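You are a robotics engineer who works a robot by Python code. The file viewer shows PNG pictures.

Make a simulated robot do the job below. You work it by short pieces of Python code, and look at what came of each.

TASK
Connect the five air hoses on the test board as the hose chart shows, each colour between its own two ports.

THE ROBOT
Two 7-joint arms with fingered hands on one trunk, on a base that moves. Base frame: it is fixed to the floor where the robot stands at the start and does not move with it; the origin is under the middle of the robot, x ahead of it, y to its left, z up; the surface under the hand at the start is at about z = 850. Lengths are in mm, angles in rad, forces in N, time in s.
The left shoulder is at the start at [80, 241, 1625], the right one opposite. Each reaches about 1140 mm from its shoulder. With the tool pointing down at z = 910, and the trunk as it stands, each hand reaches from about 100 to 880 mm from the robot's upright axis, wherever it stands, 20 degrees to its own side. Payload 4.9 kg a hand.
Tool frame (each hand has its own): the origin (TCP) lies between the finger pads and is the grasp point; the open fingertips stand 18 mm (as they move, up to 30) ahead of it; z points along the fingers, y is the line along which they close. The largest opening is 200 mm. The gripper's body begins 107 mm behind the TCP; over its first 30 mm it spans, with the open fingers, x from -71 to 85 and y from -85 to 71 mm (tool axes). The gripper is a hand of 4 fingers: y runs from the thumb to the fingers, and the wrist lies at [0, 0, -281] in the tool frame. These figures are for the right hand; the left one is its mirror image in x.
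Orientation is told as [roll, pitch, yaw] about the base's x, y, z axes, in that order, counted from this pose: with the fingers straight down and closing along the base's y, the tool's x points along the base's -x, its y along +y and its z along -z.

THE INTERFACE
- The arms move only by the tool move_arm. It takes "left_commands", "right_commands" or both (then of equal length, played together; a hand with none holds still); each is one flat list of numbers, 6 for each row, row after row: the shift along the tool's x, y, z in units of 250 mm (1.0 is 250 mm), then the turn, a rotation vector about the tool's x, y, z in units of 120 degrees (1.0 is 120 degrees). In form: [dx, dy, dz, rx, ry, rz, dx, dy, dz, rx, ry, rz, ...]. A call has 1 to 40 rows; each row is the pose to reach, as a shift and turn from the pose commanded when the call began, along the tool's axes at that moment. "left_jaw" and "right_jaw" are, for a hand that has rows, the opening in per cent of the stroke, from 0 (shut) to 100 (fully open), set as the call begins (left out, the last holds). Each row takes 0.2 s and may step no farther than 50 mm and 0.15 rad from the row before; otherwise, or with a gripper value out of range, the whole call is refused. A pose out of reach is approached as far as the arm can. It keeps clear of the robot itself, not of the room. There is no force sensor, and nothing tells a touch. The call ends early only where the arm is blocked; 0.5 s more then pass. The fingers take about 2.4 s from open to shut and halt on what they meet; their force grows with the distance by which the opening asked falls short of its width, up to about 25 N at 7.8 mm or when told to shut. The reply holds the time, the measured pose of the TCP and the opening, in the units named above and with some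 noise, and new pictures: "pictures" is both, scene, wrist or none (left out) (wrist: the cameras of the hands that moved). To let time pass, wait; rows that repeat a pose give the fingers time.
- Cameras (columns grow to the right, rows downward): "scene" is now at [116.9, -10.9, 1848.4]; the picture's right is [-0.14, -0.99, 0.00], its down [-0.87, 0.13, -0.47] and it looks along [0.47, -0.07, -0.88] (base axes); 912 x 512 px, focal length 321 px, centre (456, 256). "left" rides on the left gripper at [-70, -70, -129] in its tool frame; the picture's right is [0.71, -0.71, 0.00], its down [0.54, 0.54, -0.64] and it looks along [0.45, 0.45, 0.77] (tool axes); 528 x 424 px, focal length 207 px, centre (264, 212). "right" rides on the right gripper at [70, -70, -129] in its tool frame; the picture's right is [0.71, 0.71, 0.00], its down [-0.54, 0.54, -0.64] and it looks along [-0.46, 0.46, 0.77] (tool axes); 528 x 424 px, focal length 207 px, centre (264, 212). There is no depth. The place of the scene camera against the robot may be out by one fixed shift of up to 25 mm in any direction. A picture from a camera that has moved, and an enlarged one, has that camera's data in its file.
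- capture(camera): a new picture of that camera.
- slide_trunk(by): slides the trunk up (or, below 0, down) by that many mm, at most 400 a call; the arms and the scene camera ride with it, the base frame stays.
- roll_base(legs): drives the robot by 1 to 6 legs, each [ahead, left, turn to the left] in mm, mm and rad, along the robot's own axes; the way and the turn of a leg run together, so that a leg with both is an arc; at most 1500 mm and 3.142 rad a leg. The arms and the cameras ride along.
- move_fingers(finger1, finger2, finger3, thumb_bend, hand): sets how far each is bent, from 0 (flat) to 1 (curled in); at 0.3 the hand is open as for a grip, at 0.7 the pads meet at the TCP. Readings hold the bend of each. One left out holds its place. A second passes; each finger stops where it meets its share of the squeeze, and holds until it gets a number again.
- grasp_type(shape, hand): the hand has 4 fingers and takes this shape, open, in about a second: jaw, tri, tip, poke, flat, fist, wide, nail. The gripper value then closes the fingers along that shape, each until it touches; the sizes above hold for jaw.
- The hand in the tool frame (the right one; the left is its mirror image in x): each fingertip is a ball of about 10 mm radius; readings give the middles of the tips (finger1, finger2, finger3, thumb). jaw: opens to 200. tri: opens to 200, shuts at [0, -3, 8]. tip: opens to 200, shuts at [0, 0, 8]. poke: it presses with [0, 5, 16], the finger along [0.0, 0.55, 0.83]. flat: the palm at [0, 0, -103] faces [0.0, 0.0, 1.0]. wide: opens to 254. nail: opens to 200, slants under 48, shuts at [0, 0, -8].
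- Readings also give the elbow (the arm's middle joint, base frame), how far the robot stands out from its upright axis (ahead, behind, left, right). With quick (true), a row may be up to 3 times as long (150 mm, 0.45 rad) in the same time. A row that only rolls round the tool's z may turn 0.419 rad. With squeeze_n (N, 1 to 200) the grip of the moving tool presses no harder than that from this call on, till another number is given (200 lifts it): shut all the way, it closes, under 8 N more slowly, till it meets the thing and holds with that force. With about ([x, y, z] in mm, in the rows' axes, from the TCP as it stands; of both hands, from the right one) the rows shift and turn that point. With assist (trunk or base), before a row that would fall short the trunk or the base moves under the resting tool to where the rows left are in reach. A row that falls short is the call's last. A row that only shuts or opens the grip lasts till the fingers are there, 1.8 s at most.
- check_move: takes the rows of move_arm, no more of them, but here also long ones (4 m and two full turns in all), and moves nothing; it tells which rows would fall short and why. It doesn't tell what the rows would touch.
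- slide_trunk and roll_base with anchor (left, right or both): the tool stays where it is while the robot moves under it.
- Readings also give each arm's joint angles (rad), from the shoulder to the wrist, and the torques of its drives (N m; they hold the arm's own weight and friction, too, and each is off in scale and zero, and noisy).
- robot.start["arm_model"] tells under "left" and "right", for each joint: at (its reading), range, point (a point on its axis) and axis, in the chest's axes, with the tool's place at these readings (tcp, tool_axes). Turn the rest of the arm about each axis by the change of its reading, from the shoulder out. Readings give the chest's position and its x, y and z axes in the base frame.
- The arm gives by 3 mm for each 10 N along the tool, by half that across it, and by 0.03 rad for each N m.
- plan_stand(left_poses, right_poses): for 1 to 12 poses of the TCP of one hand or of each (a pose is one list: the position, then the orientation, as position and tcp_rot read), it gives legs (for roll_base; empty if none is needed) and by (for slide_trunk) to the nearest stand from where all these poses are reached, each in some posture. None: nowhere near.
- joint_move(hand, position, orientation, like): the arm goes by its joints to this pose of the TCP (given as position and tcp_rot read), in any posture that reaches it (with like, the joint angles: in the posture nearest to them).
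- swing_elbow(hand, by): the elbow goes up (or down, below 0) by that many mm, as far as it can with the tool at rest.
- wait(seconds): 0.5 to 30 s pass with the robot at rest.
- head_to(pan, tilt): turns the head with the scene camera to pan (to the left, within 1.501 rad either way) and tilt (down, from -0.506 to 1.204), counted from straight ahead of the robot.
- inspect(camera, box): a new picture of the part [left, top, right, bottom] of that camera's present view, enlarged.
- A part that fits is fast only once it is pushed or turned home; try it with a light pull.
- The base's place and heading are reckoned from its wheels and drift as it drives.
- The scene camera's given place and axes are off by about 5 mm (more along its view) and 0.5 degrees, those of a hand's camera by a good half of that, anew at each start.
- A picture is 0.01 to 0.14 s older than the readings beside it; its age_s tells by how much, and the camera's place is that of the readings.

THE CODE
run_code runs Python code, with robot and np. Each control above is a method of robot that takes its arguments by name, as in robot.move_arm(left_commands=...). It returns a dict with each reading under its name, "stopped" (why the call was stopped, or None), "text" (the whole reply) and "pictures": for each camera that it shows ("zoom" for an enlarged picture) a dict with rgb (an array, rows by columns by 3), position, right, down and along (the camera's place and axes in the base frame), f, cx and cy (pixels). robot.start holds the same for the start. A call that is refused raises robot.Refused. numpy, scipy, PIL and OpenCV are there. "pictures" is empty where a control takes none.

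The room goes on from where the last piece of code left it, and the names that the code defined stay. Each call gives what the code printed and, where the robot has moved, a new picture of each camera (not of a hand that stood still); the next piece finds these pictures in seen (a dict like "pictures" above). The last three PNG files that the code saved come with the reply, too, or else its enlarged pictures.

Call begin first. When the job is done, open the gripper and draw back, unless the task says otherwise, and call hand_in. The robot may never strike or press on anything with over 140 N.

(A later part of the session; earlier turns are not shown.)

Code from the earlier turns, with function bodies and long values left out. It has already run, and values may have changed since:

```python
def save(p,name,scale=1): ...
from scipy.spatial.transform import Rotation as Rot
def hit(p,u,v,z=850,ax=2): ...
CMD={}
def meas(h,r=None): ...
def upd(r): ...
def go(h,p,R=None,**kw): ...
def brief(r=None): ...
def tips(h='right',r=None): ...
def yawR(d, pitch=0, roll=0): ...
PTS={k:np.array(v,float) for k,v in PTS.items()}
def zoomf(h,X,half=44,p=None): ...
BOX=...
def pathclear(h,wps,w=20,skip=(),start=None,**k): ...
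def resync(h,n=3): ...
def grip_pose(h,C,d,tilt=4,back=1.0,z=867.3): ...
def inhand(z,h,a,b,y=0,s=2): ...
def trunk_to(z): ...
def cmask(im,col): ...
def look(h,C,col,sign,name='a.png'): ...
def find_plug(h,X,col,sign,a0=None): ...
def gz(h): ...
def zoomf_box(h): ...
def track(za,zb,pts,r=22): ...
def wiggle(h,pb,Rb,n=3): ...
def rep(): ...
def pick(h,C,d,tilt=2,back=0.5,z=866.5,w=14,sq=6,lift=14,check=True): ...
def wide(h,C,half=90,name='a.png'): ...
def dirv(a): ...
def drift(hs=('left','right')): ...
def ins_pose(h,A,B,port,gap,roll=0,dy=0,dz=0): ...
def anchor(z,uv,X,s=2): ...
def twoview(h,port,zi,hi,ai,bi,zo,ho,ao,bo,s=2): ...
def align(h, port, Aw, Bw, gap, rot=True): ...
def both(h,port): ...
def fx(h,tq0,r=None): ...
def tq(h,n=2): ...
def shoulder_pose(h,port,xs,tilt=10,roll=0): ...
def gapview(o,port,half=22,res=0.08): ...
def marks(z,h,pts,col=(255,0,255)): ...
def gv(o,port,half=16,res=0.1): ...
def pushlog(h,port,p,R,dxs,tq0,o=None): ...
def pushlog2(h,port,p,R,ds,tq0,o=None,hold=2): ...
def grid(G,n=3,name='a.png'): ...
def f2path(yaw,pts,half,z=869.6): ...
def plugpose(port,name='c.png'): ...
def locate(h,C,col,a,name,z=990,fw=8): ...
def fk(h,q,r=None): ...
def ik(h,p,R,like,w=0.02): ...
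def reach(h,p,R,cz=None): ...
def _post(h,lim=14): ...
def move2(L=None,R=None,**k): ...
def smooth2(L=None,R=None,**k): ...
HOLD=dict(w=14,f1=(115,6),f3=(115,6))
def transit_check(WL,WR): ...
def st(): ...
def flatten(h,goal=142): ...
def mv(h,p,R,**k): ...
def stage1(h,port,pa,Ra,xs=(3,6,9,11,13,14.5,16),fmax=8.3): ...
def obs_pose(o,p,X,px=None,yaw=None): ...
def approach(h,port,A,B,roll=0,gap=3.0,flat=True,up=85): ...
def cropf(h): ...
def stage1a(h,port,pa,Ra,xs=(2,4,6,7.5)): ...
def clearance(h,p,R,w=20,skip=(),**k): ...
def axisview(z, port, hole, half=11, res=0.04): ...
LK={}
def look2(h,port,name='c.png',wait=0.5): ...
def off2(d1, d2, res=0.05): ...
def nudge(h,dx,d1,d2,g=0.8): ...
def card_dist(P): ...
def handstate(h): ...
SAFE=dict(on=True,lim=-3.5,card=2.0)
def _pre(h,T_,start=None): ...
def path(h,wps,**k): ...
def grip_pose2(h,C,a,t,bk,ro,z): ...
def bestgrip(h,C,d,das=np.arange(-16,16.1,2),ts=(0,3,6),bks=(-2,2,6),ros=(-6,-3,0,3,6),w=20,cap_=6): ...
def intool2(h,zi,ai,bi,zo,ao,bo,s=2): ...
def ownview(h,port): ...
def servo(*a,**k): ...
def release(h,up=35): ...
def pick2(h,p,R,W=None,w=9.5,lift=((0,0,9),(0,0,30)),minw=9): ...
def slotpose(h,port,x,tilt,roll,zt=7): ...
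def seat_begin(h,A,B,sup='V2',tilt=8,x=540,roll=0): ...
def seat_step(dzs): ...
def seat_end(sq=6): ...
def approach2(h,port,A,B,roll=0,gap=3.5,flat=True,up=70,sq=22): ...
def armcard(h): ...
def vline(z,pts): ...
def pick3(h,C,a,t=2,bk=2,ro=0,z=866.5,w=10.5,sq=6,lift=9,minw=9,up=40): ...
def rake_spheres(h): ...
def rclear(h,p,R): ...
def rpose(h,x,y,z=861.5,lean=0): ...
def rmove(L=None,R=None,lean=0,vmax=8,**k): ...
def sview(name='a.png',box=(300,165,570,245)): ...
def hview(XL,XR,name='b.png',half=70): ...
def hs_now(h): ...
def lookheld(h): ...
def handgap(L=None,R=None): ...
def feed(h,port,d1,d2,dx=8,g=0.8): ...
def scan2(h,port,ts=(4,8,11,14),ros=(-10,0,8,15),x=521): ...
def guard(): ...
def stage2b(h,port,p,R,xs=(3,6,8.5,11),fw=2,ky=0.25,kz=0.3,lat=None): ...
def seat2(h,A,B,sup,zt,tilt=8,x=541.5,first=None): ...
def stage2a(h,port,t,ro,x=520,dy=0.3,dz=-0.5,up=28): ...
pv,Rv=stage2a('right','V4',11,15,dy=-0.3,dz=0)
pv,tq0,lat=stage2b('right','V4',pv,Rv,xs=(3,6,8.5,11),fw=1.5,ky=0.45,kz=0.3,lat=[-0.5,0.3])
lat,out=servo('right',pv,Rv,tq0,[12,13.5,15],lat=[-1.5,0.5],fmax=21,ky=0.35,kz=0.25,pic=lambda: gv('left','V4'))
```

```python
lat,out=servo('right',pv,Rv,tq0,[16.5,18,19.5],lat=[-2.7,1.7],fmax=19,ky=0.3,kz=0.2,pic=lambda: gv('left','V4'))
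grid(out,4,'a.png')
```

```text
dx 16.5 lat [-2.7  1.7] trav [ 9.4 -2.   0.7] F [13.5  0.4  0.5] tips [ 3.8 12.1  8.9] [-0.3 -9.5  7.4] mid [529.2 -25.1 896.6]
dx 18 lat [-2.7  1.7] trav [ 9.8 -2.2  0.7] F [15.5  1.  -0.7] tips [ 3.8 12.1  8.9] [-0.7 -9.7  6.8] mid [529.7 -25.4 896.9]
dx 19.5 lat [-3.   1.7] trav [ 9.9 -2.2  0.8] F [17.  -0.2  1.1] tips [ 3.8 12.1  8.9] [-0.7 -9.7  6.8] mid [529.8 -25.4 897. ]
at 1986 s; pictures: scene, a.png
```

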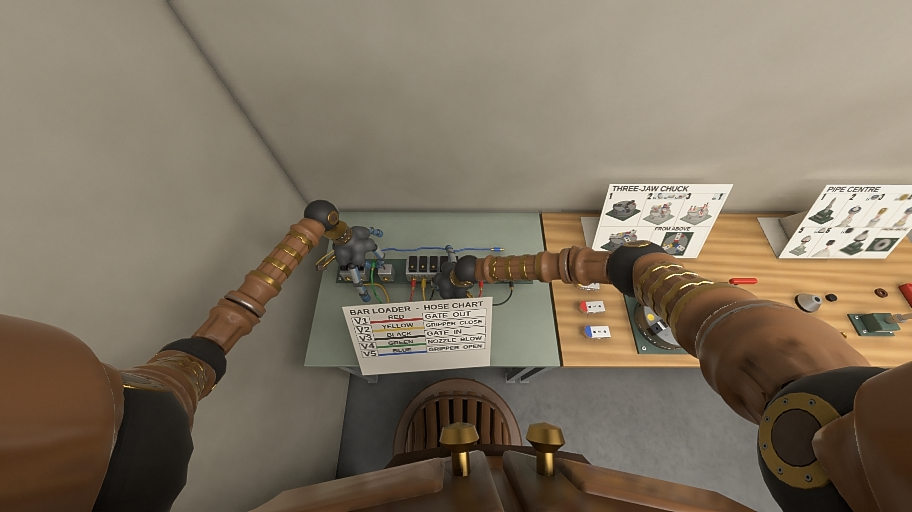

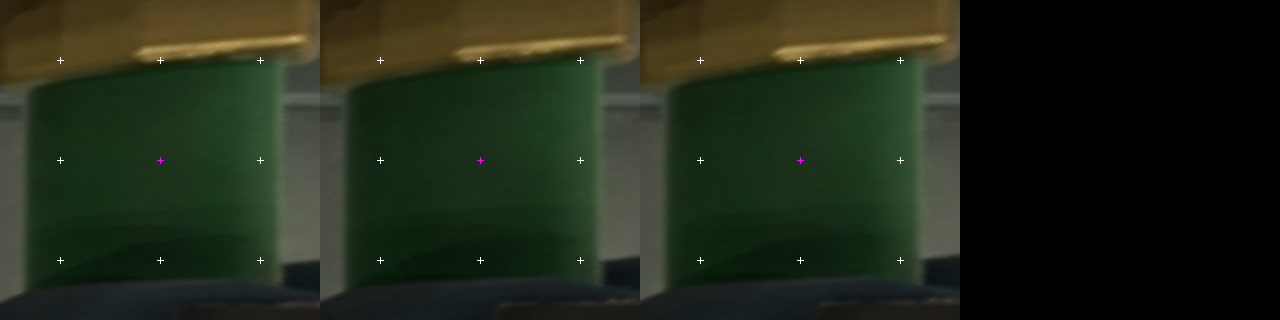

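```python
lat,out=servo('right',pv,Rv,tq0,[10,4,1.5,8,13,8.5],lat=[-1,0.7],fmax=19,ky=0.3,kz=0.2,pic=lambda: gv('left','V4'))
grid(out,6,'a.png'); release('right',up=40); BOX['plugV4']=(525,562,-32,-16,888,904); tips('left')
smooth2(R=(CMD['right'][0]+[30,0,45],CMD['right'][1]))
po,Ro=obs_pose('right',[578,-35,1010],PTS['BLOW']-[15,0,-10]); print(po,pathclear('right',[(po,Ro)])); smooth2(R=(po,Ro),vmax=14,wmax=0.07)
plugpose('V4','c.png'); zi=gz('left'); save(zi,'b.png',2)
```

```text
dx 10 lat [-1.   0.7] trav [ 9.  -1.8  0.3] F [ 5.   1.9 -5.5] tips [ 3.8 12.1  8.9] [-0.7 -9.7  6.8] mid [529.  -25.1 896.5]
dx 4 lat [-1.6  1.8] trav [ 7.2 -3.3  3.1] F [-4.1 -0.6 -2.2] tips [ 1.3 12.1  9.4] [-0.1 -7.   6.4] mid [528.2 -25.3 899.8]
dx 1.5 lat [-1.6  2.2] trav [ 5.2 -2.8  3.4] F [-6.7 -0.2 -2.3] tips [ 0.4 13.1 10.3] [ 0.6 -5.9  6. ] mid [526.3 -23.7 900.1]
dx 8 lat [-1.6  2.7] trav [ 5.9 -2.7  1.9] F [ 2.9  1.3 -2.5] tips [ 0.4 13.1 10.3] [ 0.6 -5.9  6. ] mid [527.  -23.6 898.6]
dx 13 lat [-2.   3.2] trav [ 8.8 -2.7  5.2] F [ 9.4  1.5 -3.8] tips [ 2.5 12.6  9.7] [ 0.4 -3.6  4.4] mid [528.7 -23.  903. ]
dx 8.5 lat [-2.4  4. ] trav [ 9.6 -4.7  3.6] F [ 2.2 -0.6  1.7] tips [ 2.5 12.6  9.7] [-0.2 -3.   4.1] mid [529.8 -24.7 901.7]
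tip 8.0 [0.26, 0.68, 0.26, 0.68] [[-114.9, -0.4, 5.2], [0.9, 14.0, 8.1], [115.6, 0.4, 7.5], [0.1, -13.2, 8.0]]
[ 578.  -35. 1010.] [(25.1, 'card', 'cam'), (26.1, 'coil', 'th'), (44.2, 'man', 'th'), (63.5, 'hexV5', 'th')]
[-40.79 333.41 235.27] [ -28.56 -126.25  217.01]
at 2000 s; pictures: scene, right, a.png, c.png, b.png
```

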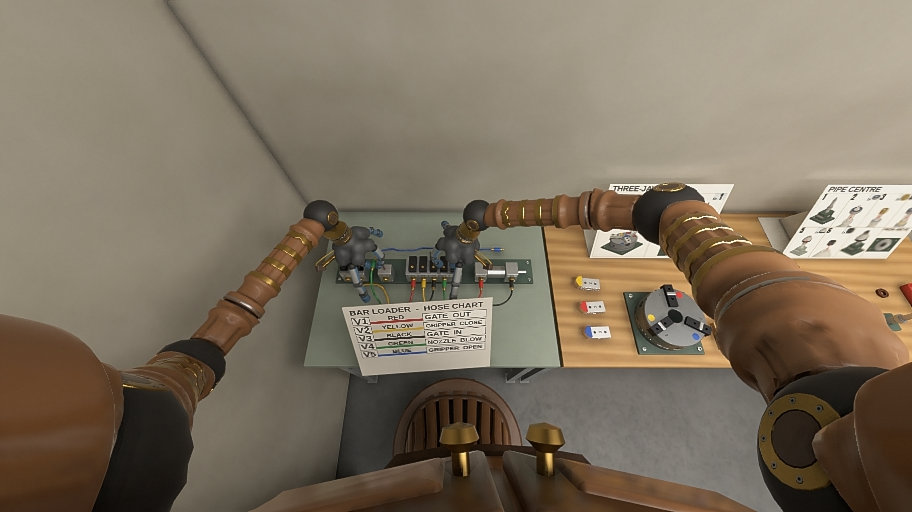

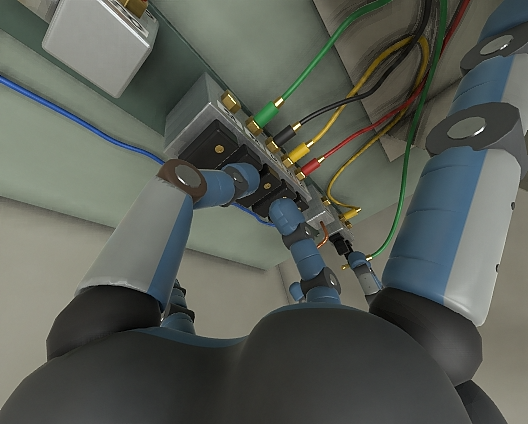

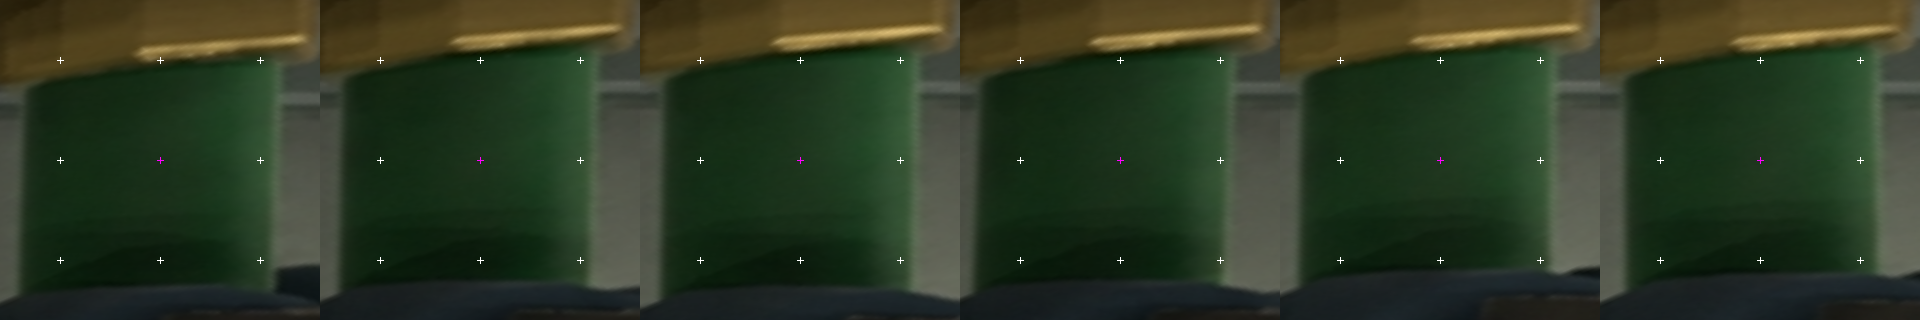

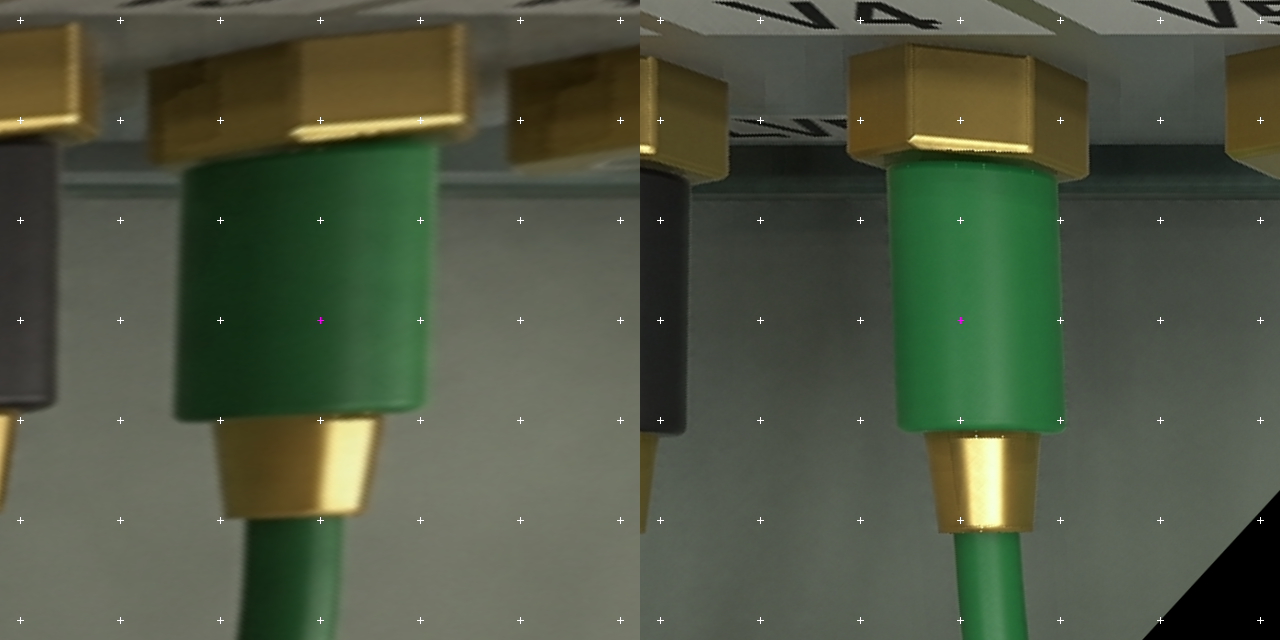

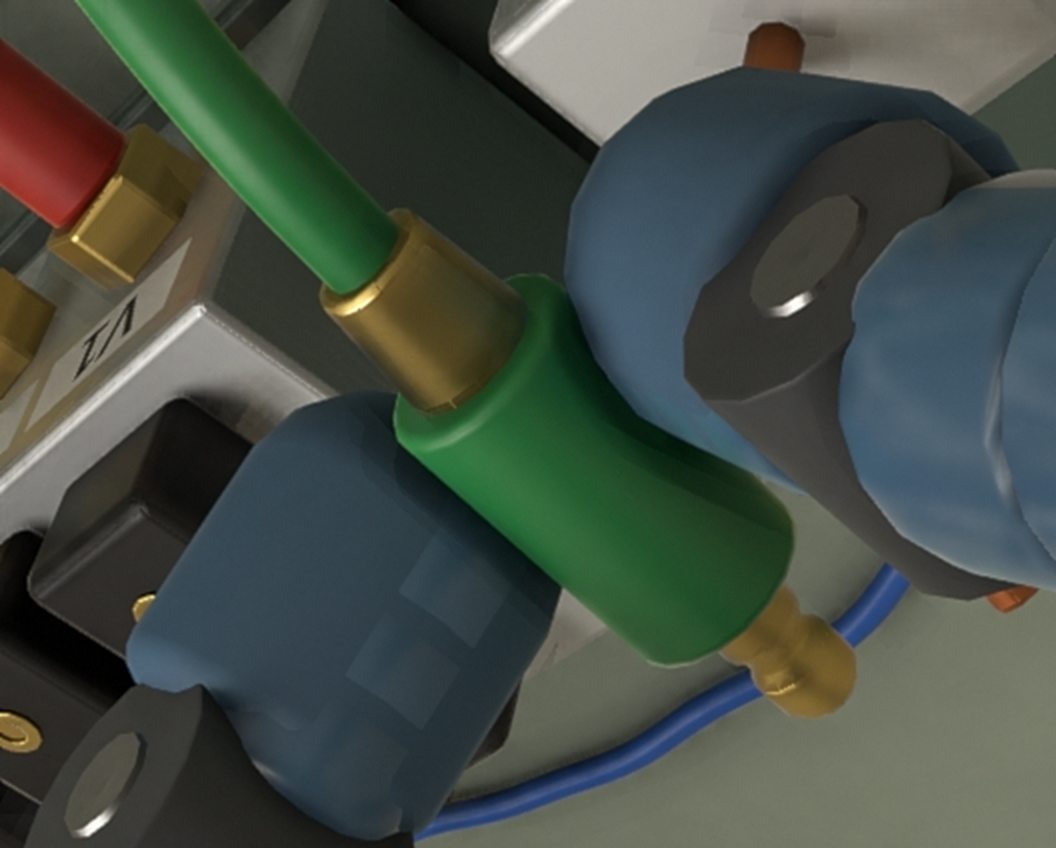

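```python
zi,zo=lookheld('left'); print(CMD['left'][0],np.degrees(Rot.from_matrix(CMD['left'][1]@yawR(-180).T).as_rotvec())); brief()
```

```text
[ 570.  205. 1020.] [-14.28   0.94  -3.75]
left_elbow [185.0, 398.2, 1392.3]; right_elbow [434.7, -436.9, 1507.4]; stands out [736.0, 300.0, 567.0, 444.0]; robot x, y, heading [1.8, -81.2, 0.001]; chest position [7.3, -77.5, 1758.0];
at 2000 s; pictures: a.png, b.png
```

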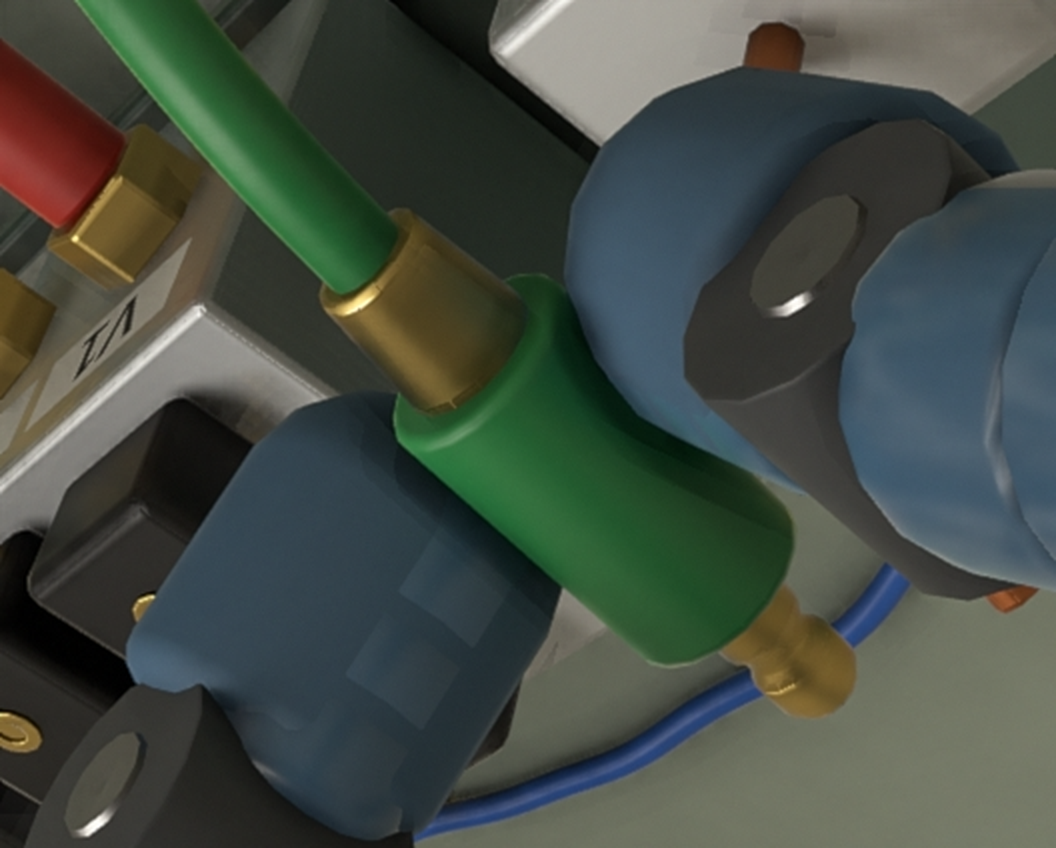

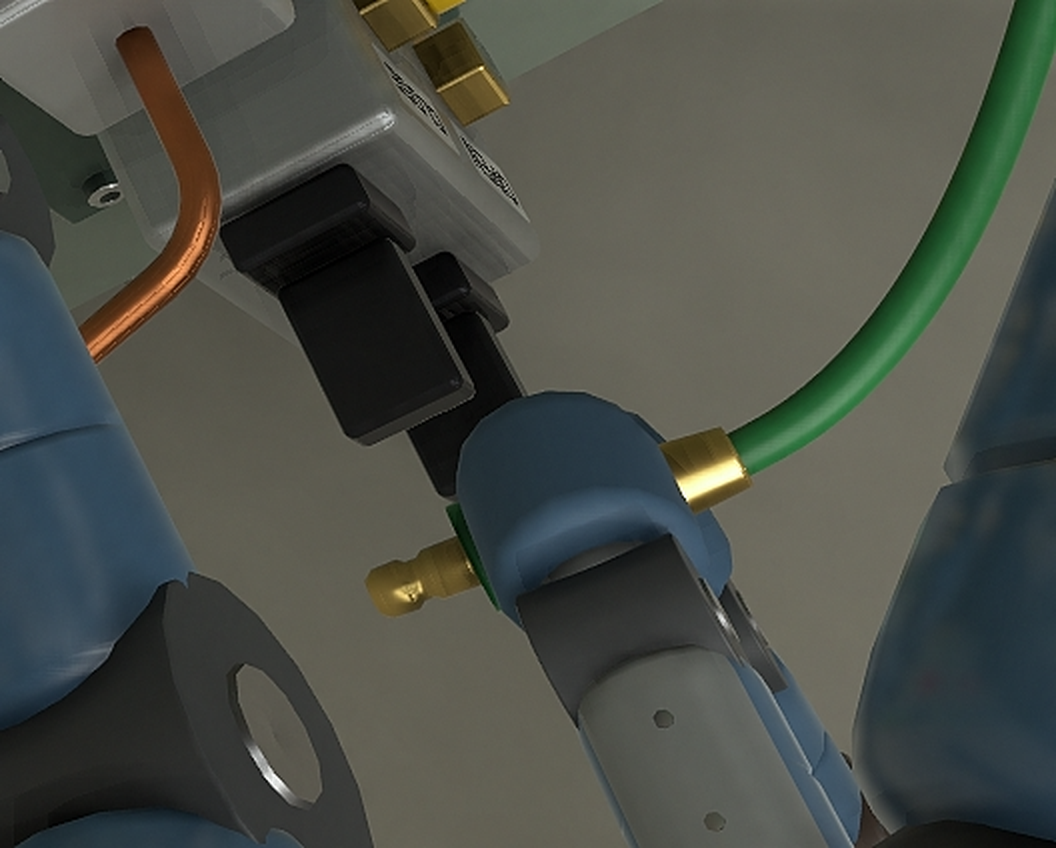

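```python
AL,BL=intool2('left',zi,(804,665),(362,263),zo,(394,589),(737,454))
for ro in (-24,-21,-18):
    p,R=ins_pose('left',AL,BL,'BLOW',3.5,roll=ro); up=-R[:,2]
    print(ro,p,np.degrees(Rot.from_matrix(R@yawR(-180).T).as_rotvec()), pathclear('left',[(p,R),(p+[12,0,0],R)],12,f1=(115,6),f3=(115,6),start=(p+70*up,R)), pathclear('left',[(p+70*up,R)],**HOLD)[:2])
for t in (0,4,8,12):
    p,R=slotpose('left','BLOW',521,t,-21,zt=8); print(t,pathclear('left',[(p,R),(p+[8,0,0],R)],10,f1=(115,6),f3=(115,6),start=(p-30*R[:,2],R))[:3],pathclear('left',[(p,R)],20,start=(p-30*R[:,2],R))[:3])
```

```text
A [26.26  1.05  5.53] [0.6, 0.6] B [-20.47  -1.49   4.6 ] [0.8, 0.8] 46.80846310072663
-24 [528.76 189.76 900.73] [-23.99  -0.48   3.3 ] [(-0.3, 'card', 'f1'), (3.0, 'noz', 'f3'), (4.1, 'plugCLOSE', 'th'), (10.6, 'hexBLOW', 'f2')] [(16.5, 'tube2', 'f3'), (29.9, 'noz', 'f3')]
-21 [528.76 189.51 900.81] [-20.99  -0.56   3.28] [(-0.3, 'card', 'f1'), (3.1, 'noz', 'f3'), (7.5, 'plugCLOSE', 'th'), (10.7, 'hexBLOW', 'f2')] [(14.4, 'tube2', 'f3'), (28.6, 'card', 'f1')]
-18 [528.76 189.26 900.88] [-17.99  -0.65   3.26] [(-0.2, 'card', 'f1'), (3.3, 'noz', 'f3'), (8.0, 'tube2', 'f3'), (10.7, 'hexBLOW', 'f2')] [(12.0, 'tube2', 'f3'), (25.5, 'card', 'f1')]
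0 [(-2.4, 'noz', 'f3'), (6.8, 'tube2', 'f3'), (8.0, 'card', 'f1')] [(6.2, 'tube2', 'f3'), (6.3, 'plugCLOSE', 'th'), (15.8, 'tube', 'f3')]
4 [(-3.1, 'noz', 'f3'), (5.2, 'card', 'f1'), (7.0, 'tube2', 'f3')] [(6.4, 'tube2', 'f3'), (7.2, 'plugCLOSE', 'th'), (13.8, 'card', 'f1')]
8 [(-2.9, 'noz', 'f3'), (2.3, 'card', 'f1'), (7.2, 'tube2', 'f3')] [(7.2, 'tube2', 'f3'), (8.6, 'plugCLOSE', 'th'), (10.2, 'card', 'f1')]
12 [(-1.6, 'noz', 'f3'), (-0.7, 'card', 'f1'), (7.2, 'tube2', 'f3')] [(6.5, 'card', 'f1'), (8.2, 'tube2', 'f3'), (10.2, 'plugCLOSE', 'th')]
at 2000 s; pictures: none, as the robot has not moved
```

```python
p,R=ins_pose('left',AL,BL,'BLOW',3.5,roll=-21); up=-R[:,2]
smooth2(L=(p+70*up,R),vmax=12,wmax=0.06); resync('left',2)
go('left',p+70*up,R,jaw=0,squeeze_n=16,hold=2,verbose=False); tips('left')
smooth2(L=(p+22*up,R),vmax=12); upd(robot.wait(seconds=0.5))
pm,Rm=meas('left'); X=pm+Rm@[-115,0,6]; print(X)
save(zoomf('left',X,90),'a.png',2); save(zoomf('right',X,50),'b.png')
```

```text
tip 8.1 [0.25, 0.69, 0.26, 0.68] [[-116.8, -0.2, 6.1], [0.7, 13.2, 7.9], [115.6, 0.4, 7.5], [-0.1, -13.9, 8.5]]
[414.63 187.78 914.43]
at 2007 s; pictures: scene, left, a.png, b.png
```

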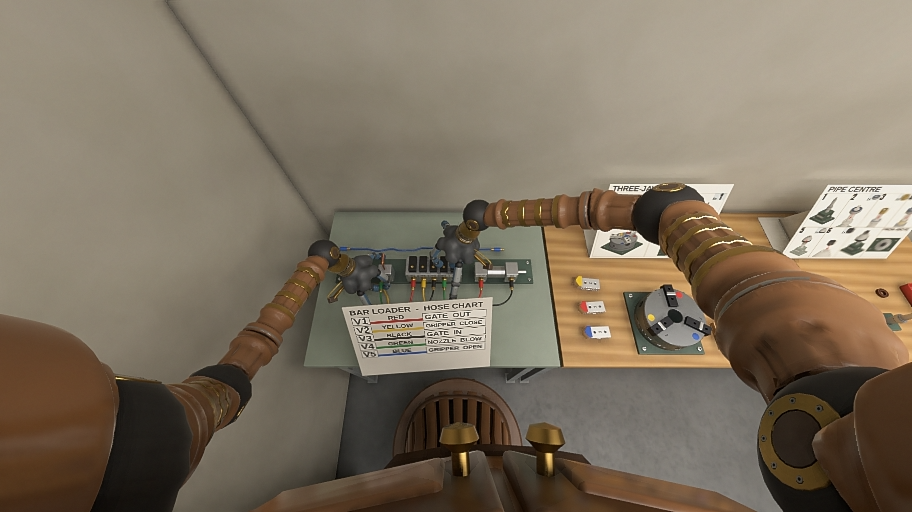

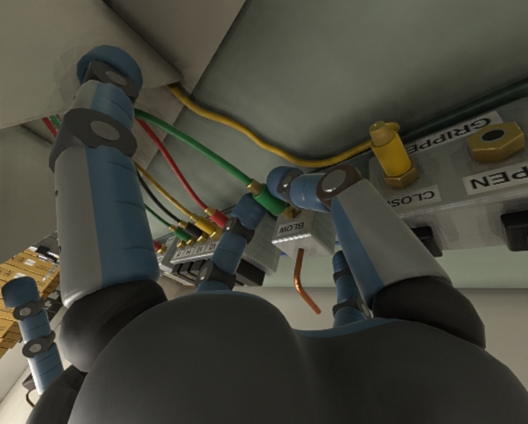

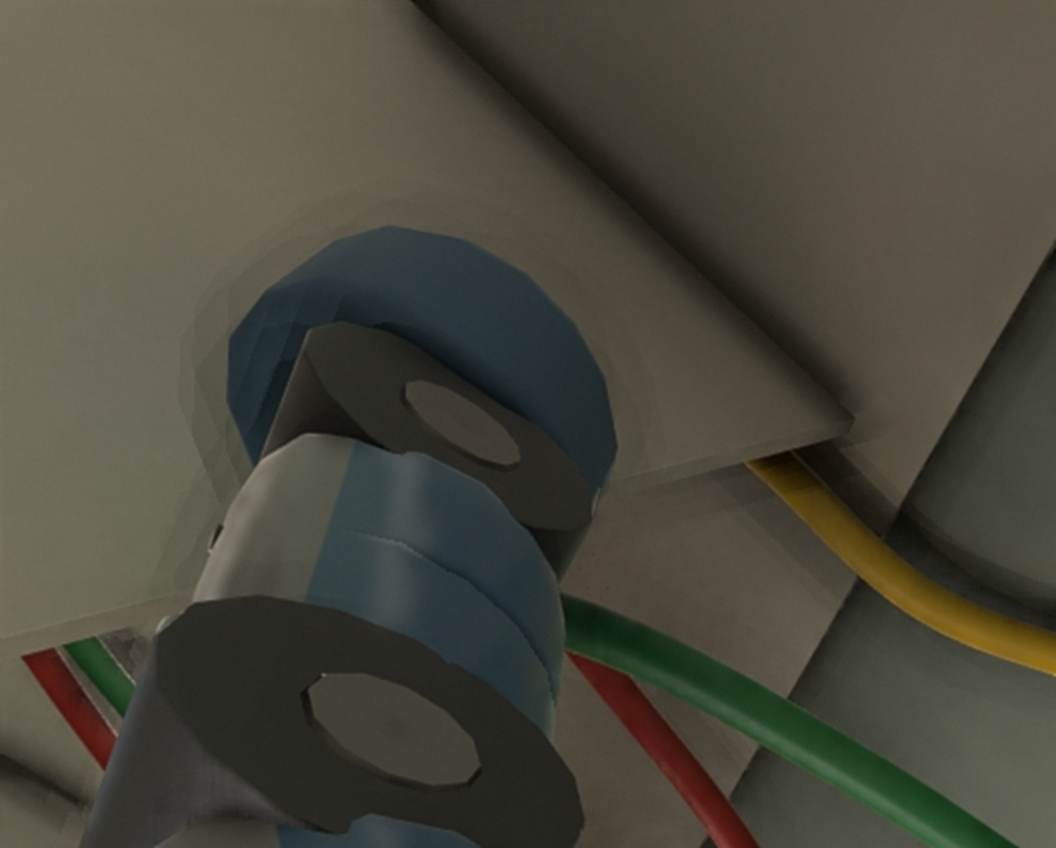

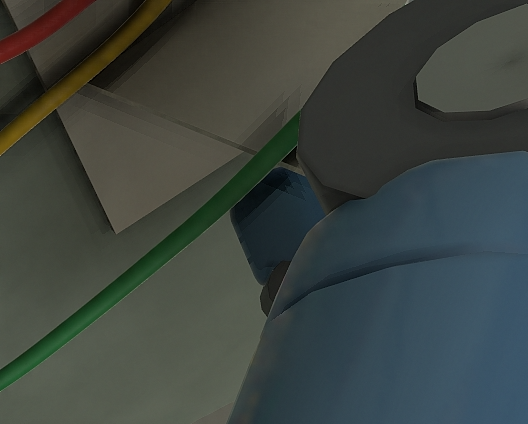

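```python
zs=zoomf('left',X,90); print(hit(zs,852/2,418/2,852),hit(zs,412/2,2/2,852))
pm=p+R@[-116,0,6]; print('f1 tip at final',pm)
for yw in (0,-2,-3.3):
    pass
```

```text
[428.18 166.29 852.  ] [367.53 162.4  852.  ]
f1 tip at final [413.08 180.66 895.3 ]
at 2007 s; pictures: 3024_zoom.png
```

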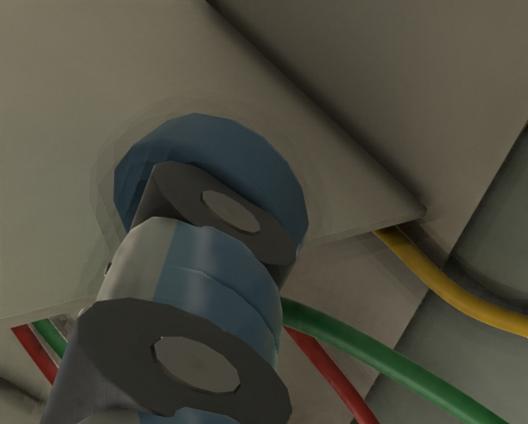

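```python
SAFE['card']=-2.5
mv('left',p+[-0.5,0,0]+8*up,R,step=5,verbose=False); mv('left',p,R,step=3,hold=2); upd(robot.wait(seconds=0.5))
zi,zo=both('left','BLOW'); save(zi,'a.png',2); save(zo,'b.png',2); tips('left')
```

```text
left at [530.2 190.  899.4] err [ 1.44  0.49 -1.41] rerr [-3.  1.  3.] elbow [155.0, 347.9, 1353.5] q [ 1.38  0.47 -1.77  1.23  0.9  -1.1  -1.48]
tip 8.2 [0.26, 0.69, 0.26, 0.68] [[-115.8, -0.3, 6.8], [0.7, 13.2, 7.9], [115.6, 0.4, 7.5], [-0.1, -13.9, 8.5]]
at 2010 s; pictures: scene, left, a.png, b.png
```

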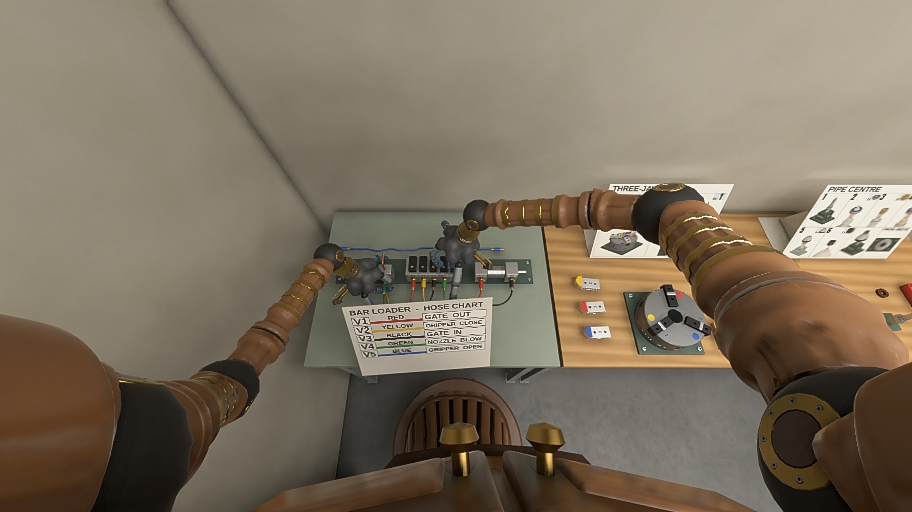

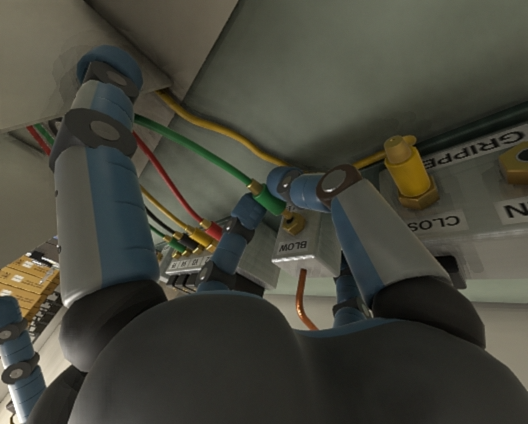

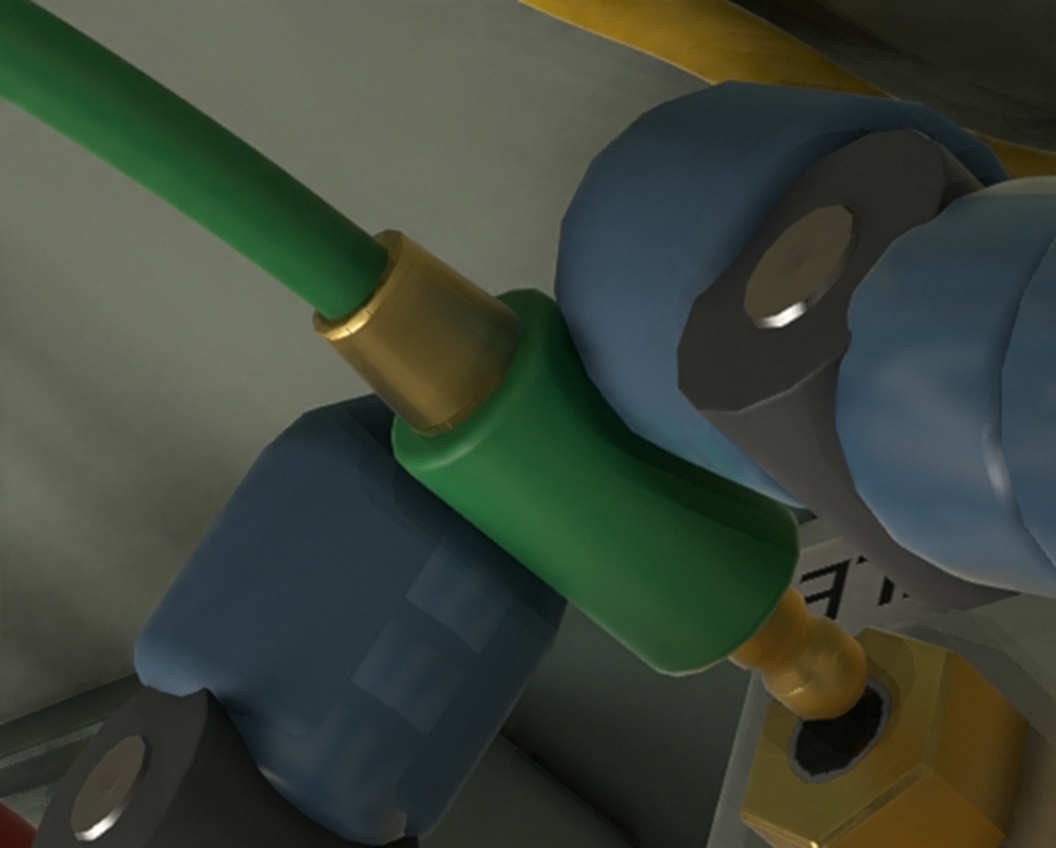

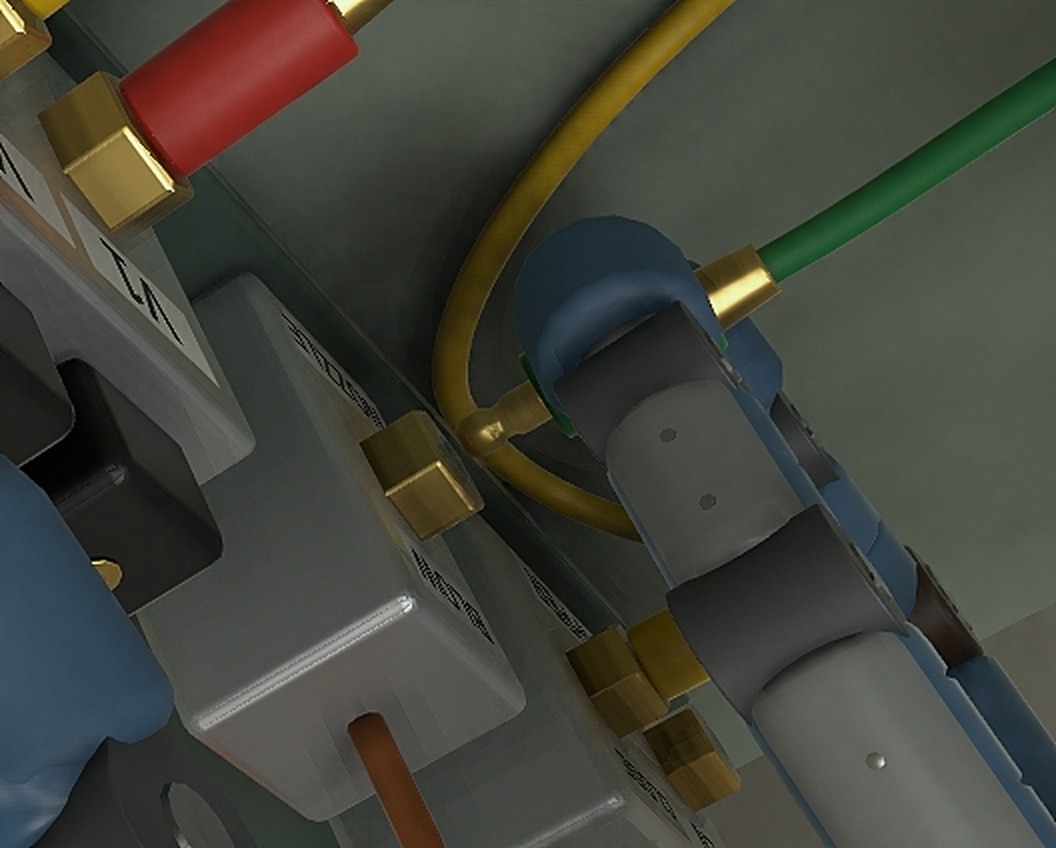

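```python
Aw,Bw=twoview('left','BLOW',zi,(840,728),(815,668),(355,285),zo,(452,460),(483,432),(765,268))
p,R=align('left','BLOW',Aw,Bw,2.2); print(p-CMD['left'][0],np.degrees(Rot.from_matrix(R@CMD['left'][1].T).as_rotvec()))
go('left',p,R,step=1.0,rstep=0.015,hold=2); look2('left','BLOW'); print(LK['n1'],LK['n2'])
```

```text
A-port [-5.6   1.15 -1.88] [0.5, 0.5] B-port [-52.15   0.05  -0.46] [0.2, 0.2] len 46.6 yaw/pitch deg [ 1.35 -1.74]
in tool A [27.11  0.71  5.44] B [-19.42  -0.39   3.47]
[-0.28 -0.49  1.03] [ 0.   -1.74 -1.35]
left at [529.5 189.1 899. ] err [ 1.01  0.08 -2.84] rerr [-5.  5. 10.] w 8.2 t 2011.1
tip 8.2 [0.26, 0.69, 0.26, 0.68] [[-115.8, -0.3, 6.8], [0.7, 13.2, 7.9], [115.6, 0.4, 7.5], [-0.1, -13.9, 8.5]]
[ 0.   -0.68  0.73] [ 0.   -0.54 -0.84]
at 2012 s; pictures: scene, c.png
```

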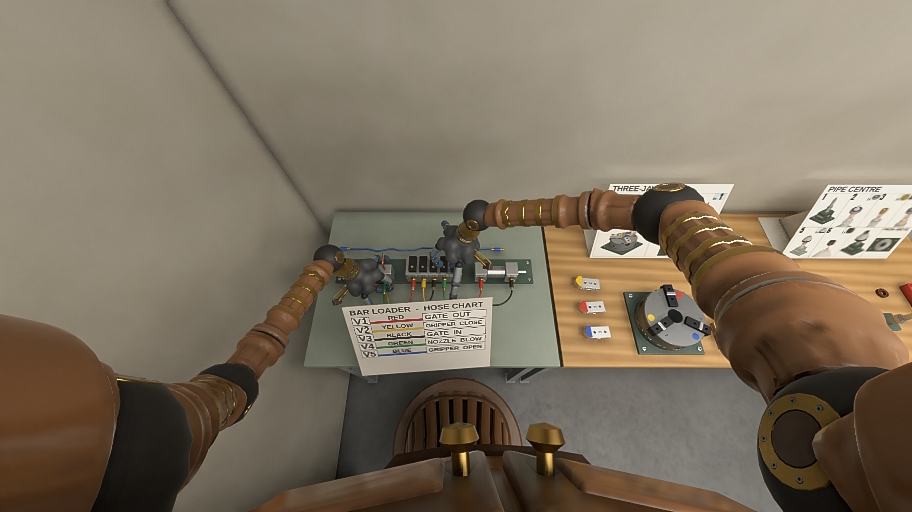

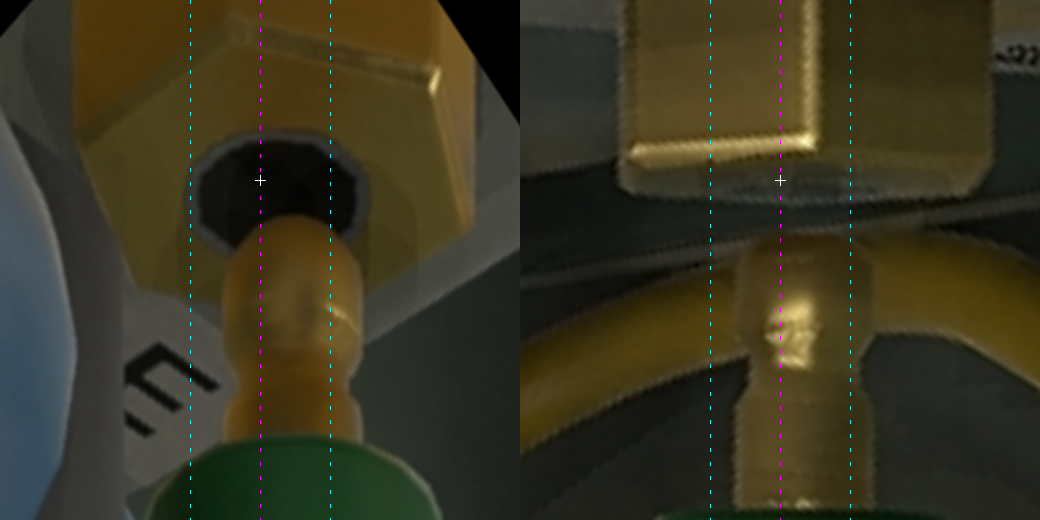

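```python
pv,Rv,tq0=feed('left','BLOW',16,-1,g=0.7); save(LK['zi'],'b.png')
```

```text
off [-0.66  0.48]
left at [536.9 189.9 900.6] err [ 0.41  0.42 -0.9 ] rerr [-4.  7. 10.] w 8.2 t 2014.8
[ 2.46 -0.23  0.39]
tip 8.2 [0.26, 0.69, 0.26, 0.68] [[-115.8, -0.3, 6.8], [0.3, 13.7, 8.4], [115.6, 0.4, 7.5], [-0.1, -13.9, 8.5]]
at 2015 s; pictures: scene, left, c.png, b.png
```

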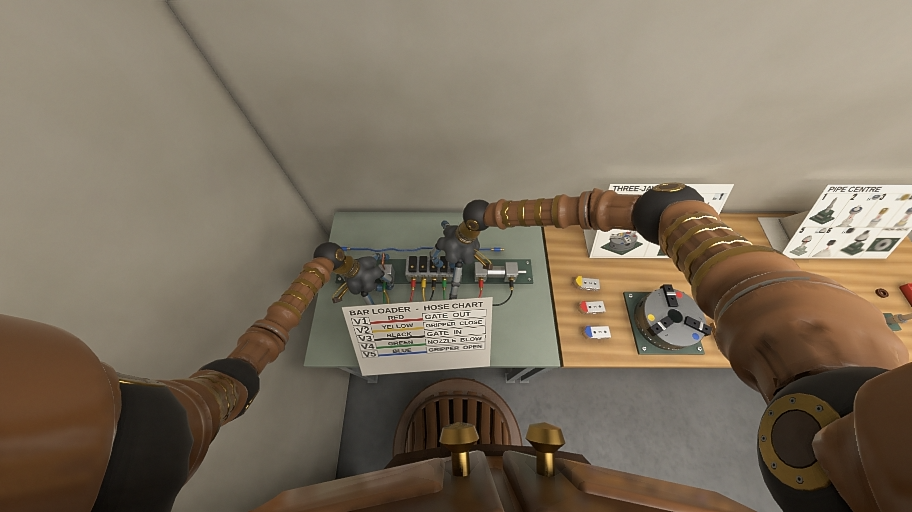

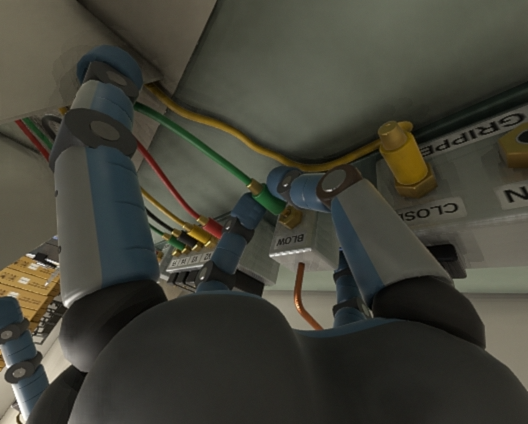

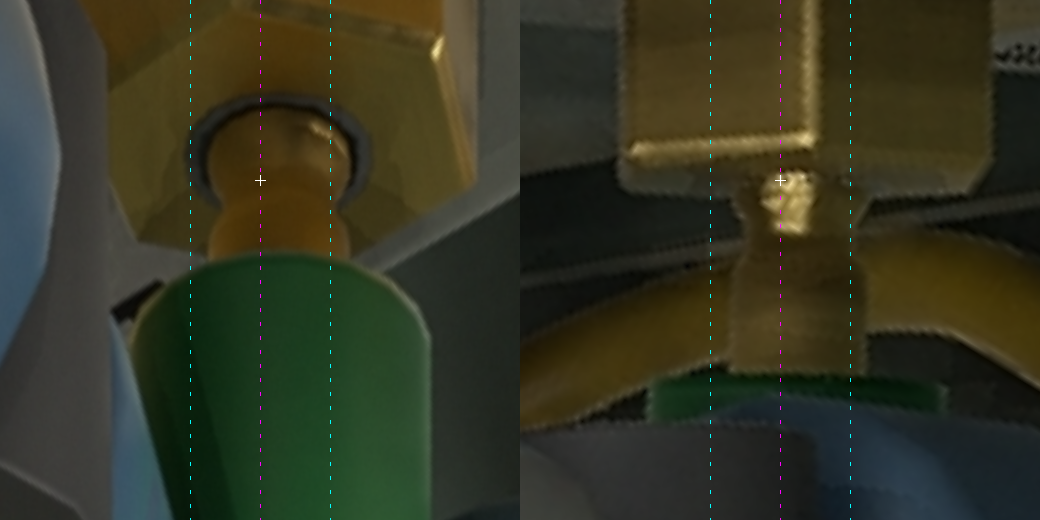

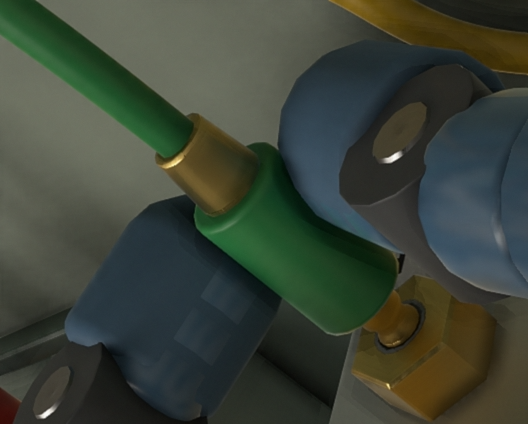

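```python
SAFE['on']=False
try: go('left',pv+[9,0,0],Rv,jaw=0,squeeze_n=27,hold=2,verbose=False)
finally: SAFE['on']=True
tips('left')
lat,out=servo('left',pv,Rv,tq0,[11.5,14,16,18,20,22],fmax=18,ky=0.25,kz=0.3,pic=lambda: gv('right','BLOW'))
grid(out,6,'a.png'); save(gz('left'),'b.png')
```

```text
tip 8.1 [0.26, 0.69, 0.26, 0.68] [[-115.8, -0.3, 6.8], [0.4, 12.5, 7.7], [115.6, 0.4, 7.5], [-0.1, -13.9, 8.5]]
dx 11.5 lat [0. 0.] trav [11.6  1.6 -2.4] F [ 4.6 -0.5  0.6] tips [ 0.4 12.5  7.7] [ -0.1 -13.9   8.5] mid [540.6 188.8 891.3]
dx 14 lat [0. 0.] trav [11.7  0.4 -1.2] F [ 6.2 -0.8  0.5] tips [ 0.4 12.5  7.7] [ -0.1 -13.9   8.5] mid [540.6 187.6 892.5]
dx 16 lat [0. 0.] trav [13.8  0.6 -2.3] F [ 9.1 -0.7  0.9] tips [ 0.4 12.5  7.7] [ -0.1 -13.9   8.5] mid [542.7 187.8 891.4]
dx 18 lat [0. 0.] trav [14.3  1.5 -2.7] F [11.9 -0.4  1.5] tips [ 0.4 12.5  7.7] [ -0.1 -13.9   8.5] mid [543.2 188.7 891. ]
dx 20 lat [ 0.  -0.4] trav [14.7 -1.1 -1.7] F [13.9 -0.8  1.2] tips [-1.5 13.2  8. ] [ -0.1 -13.9   8.5] mid [542.7 185.7 892. ]
dx 22 lat [ 0.  -0.8] trav [19.1 -0.9 -2.6] F [11.1 -0.5  0.2] tips [-1.3 12.3  7.7] [ -0.1 -13.9   8.5] mid [547.2 186.4 891.1]
at 2022 s; pictures: scene, left, a.png, b.png
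```

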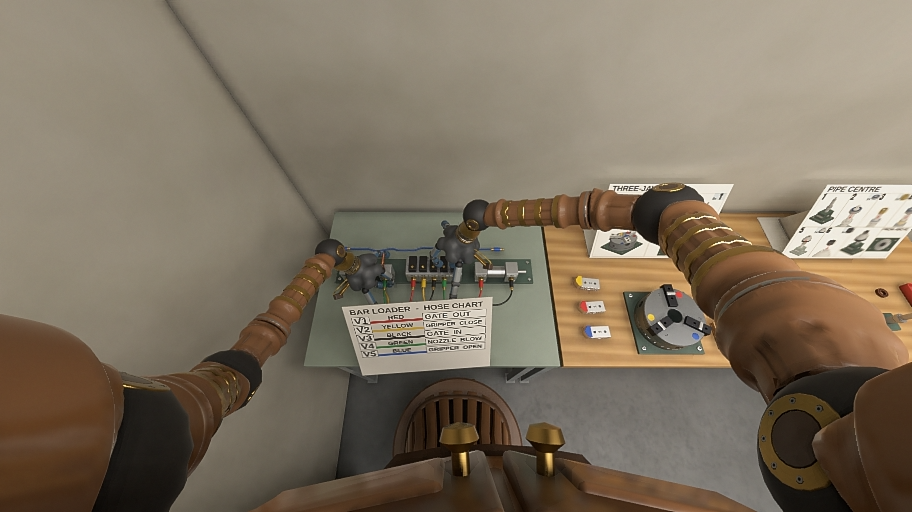

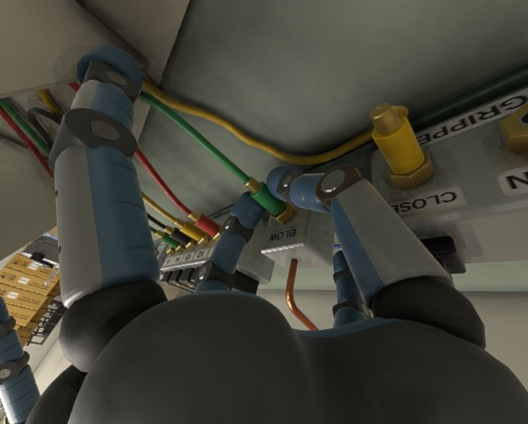

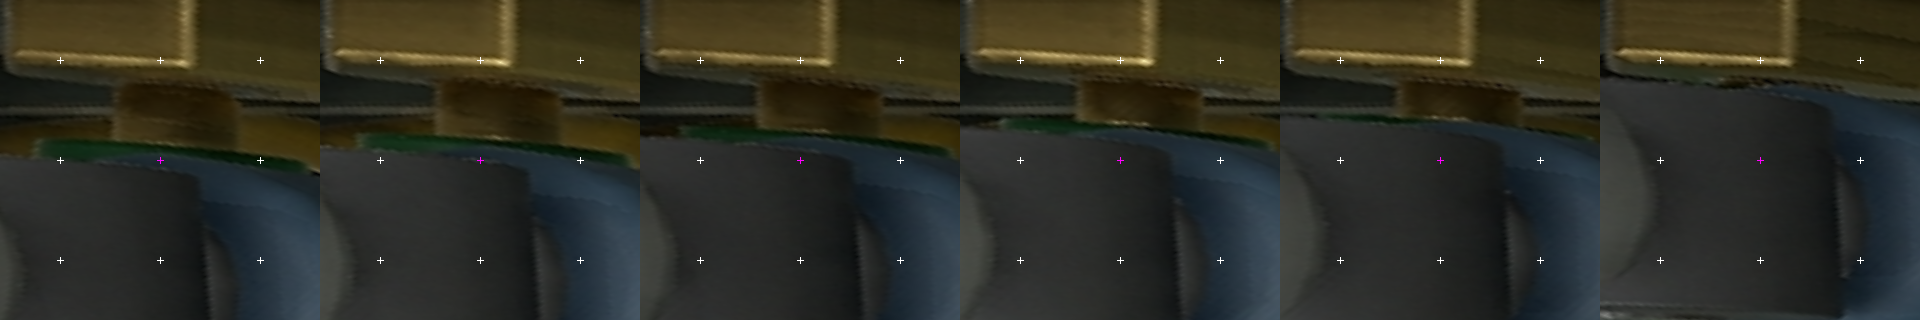

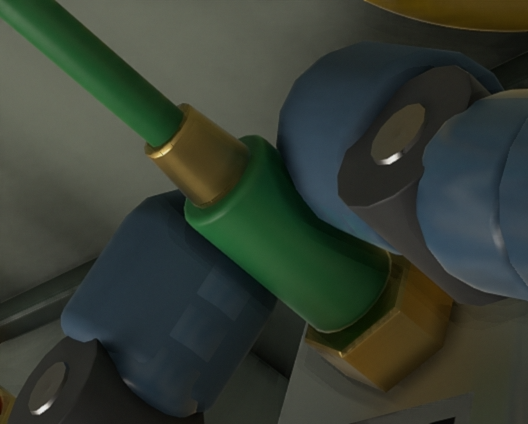

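```python
lat,out=servo('left',pv,Rv,tq0,[24.5,18,13.5,11.5,18,22,18],lat=[0,-0.4],fmax=21,ky=0.2,kz=0.2,pic=lambda: ownview('left','BLOW'))
grid(out,4,'a.png')
def release2(h,up=45):
    SAFE['on']=False
    try:
        pm,Rm=meas(h); R=CMD[h][1]; pm=pm+[-1,0,0.5]; u=-R[:,2]
        path(h,[(pm,R)],step=4,verbose=False); path(h,[(pm,R)]*3+[(pm+3*u,R),(pm+up*u,R)],step=9,jaw=10,squeeze_n=30,verbose=False)
    finally: SAFE['on']=True
pm,Rm=meas('left'); print(pathclear('left',[(pm-50*Rm[:,2],Rm)],20,start=(pm,Rm)))
```

```text
dx 24.5 lat [ 0.  -0.4] trav [20.4  0.2 -2.1] F [13.9  0.7  0.2] tips [-1.3 12.3  7.7] [ -0.1 -13.9   8.5] mid [548.5 187.5 891.6]
dx 18 lat [ 0.  -0.4] trav [18.1 -0.6 -2.5] F [-0.6  2.1  2. ] tips [ 0.8 13.2  8.1] [ -0.1 -13.9   8.5] mid [547.3 186.2 891.2]
dx 13.5 lat [-0.4 -0.8] trav [14.8 -1.7 -1.8] F [-4.3  2.3  0.3] tips [ 2.7 13.1  7.8] [ -0.3 -13.2   8.3] mid [544.8 185.  892.2]
dx 11.5 lat [-0.9 -0.8] trav [15.1 -1.6 -1.4] F [-8.7  2.   3. ] tips [ 3.8 13.3  7.9] [ -0.3 -13.2   8.3] mid [545.7 185.  892.6]
dx 18 lat [-1.3 -1.4] trav [16.8 -1.1 -4. ] F [ 3.5  0.3 -0.1] tips [ 1.6 12.7  7.8] [ -0.3 -13.2   8.3] mid [546.3 185.7 889.9]
dx 22 lat [-1.3 -1.4] trav [18.6 -0.7 -3.6] F [ 9.6 -0.2  1.6] tips [-1.2 13.5  7.3] [ -0.3 -13.2   8.3] mid [546.6 185.8 890.7]
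dx 18 lat [-1.3 -1.7] trav [18.1 -1.  -3.3] F [ 3.4 -0.3  0.8] tips [ 0.1 12.7  6.9] [ -0.3 -13.2   8.3] mid [546.8 186.  891. ]
[(2.8, 'plugCLOSE', 'th'), (6.2, 'hexBLOW', 'f2'), (7.2, 'card', 'f1'), (9.8, 'hexCLOSE', 'th')]
at 2032 s; pictures: scene, a.png
```

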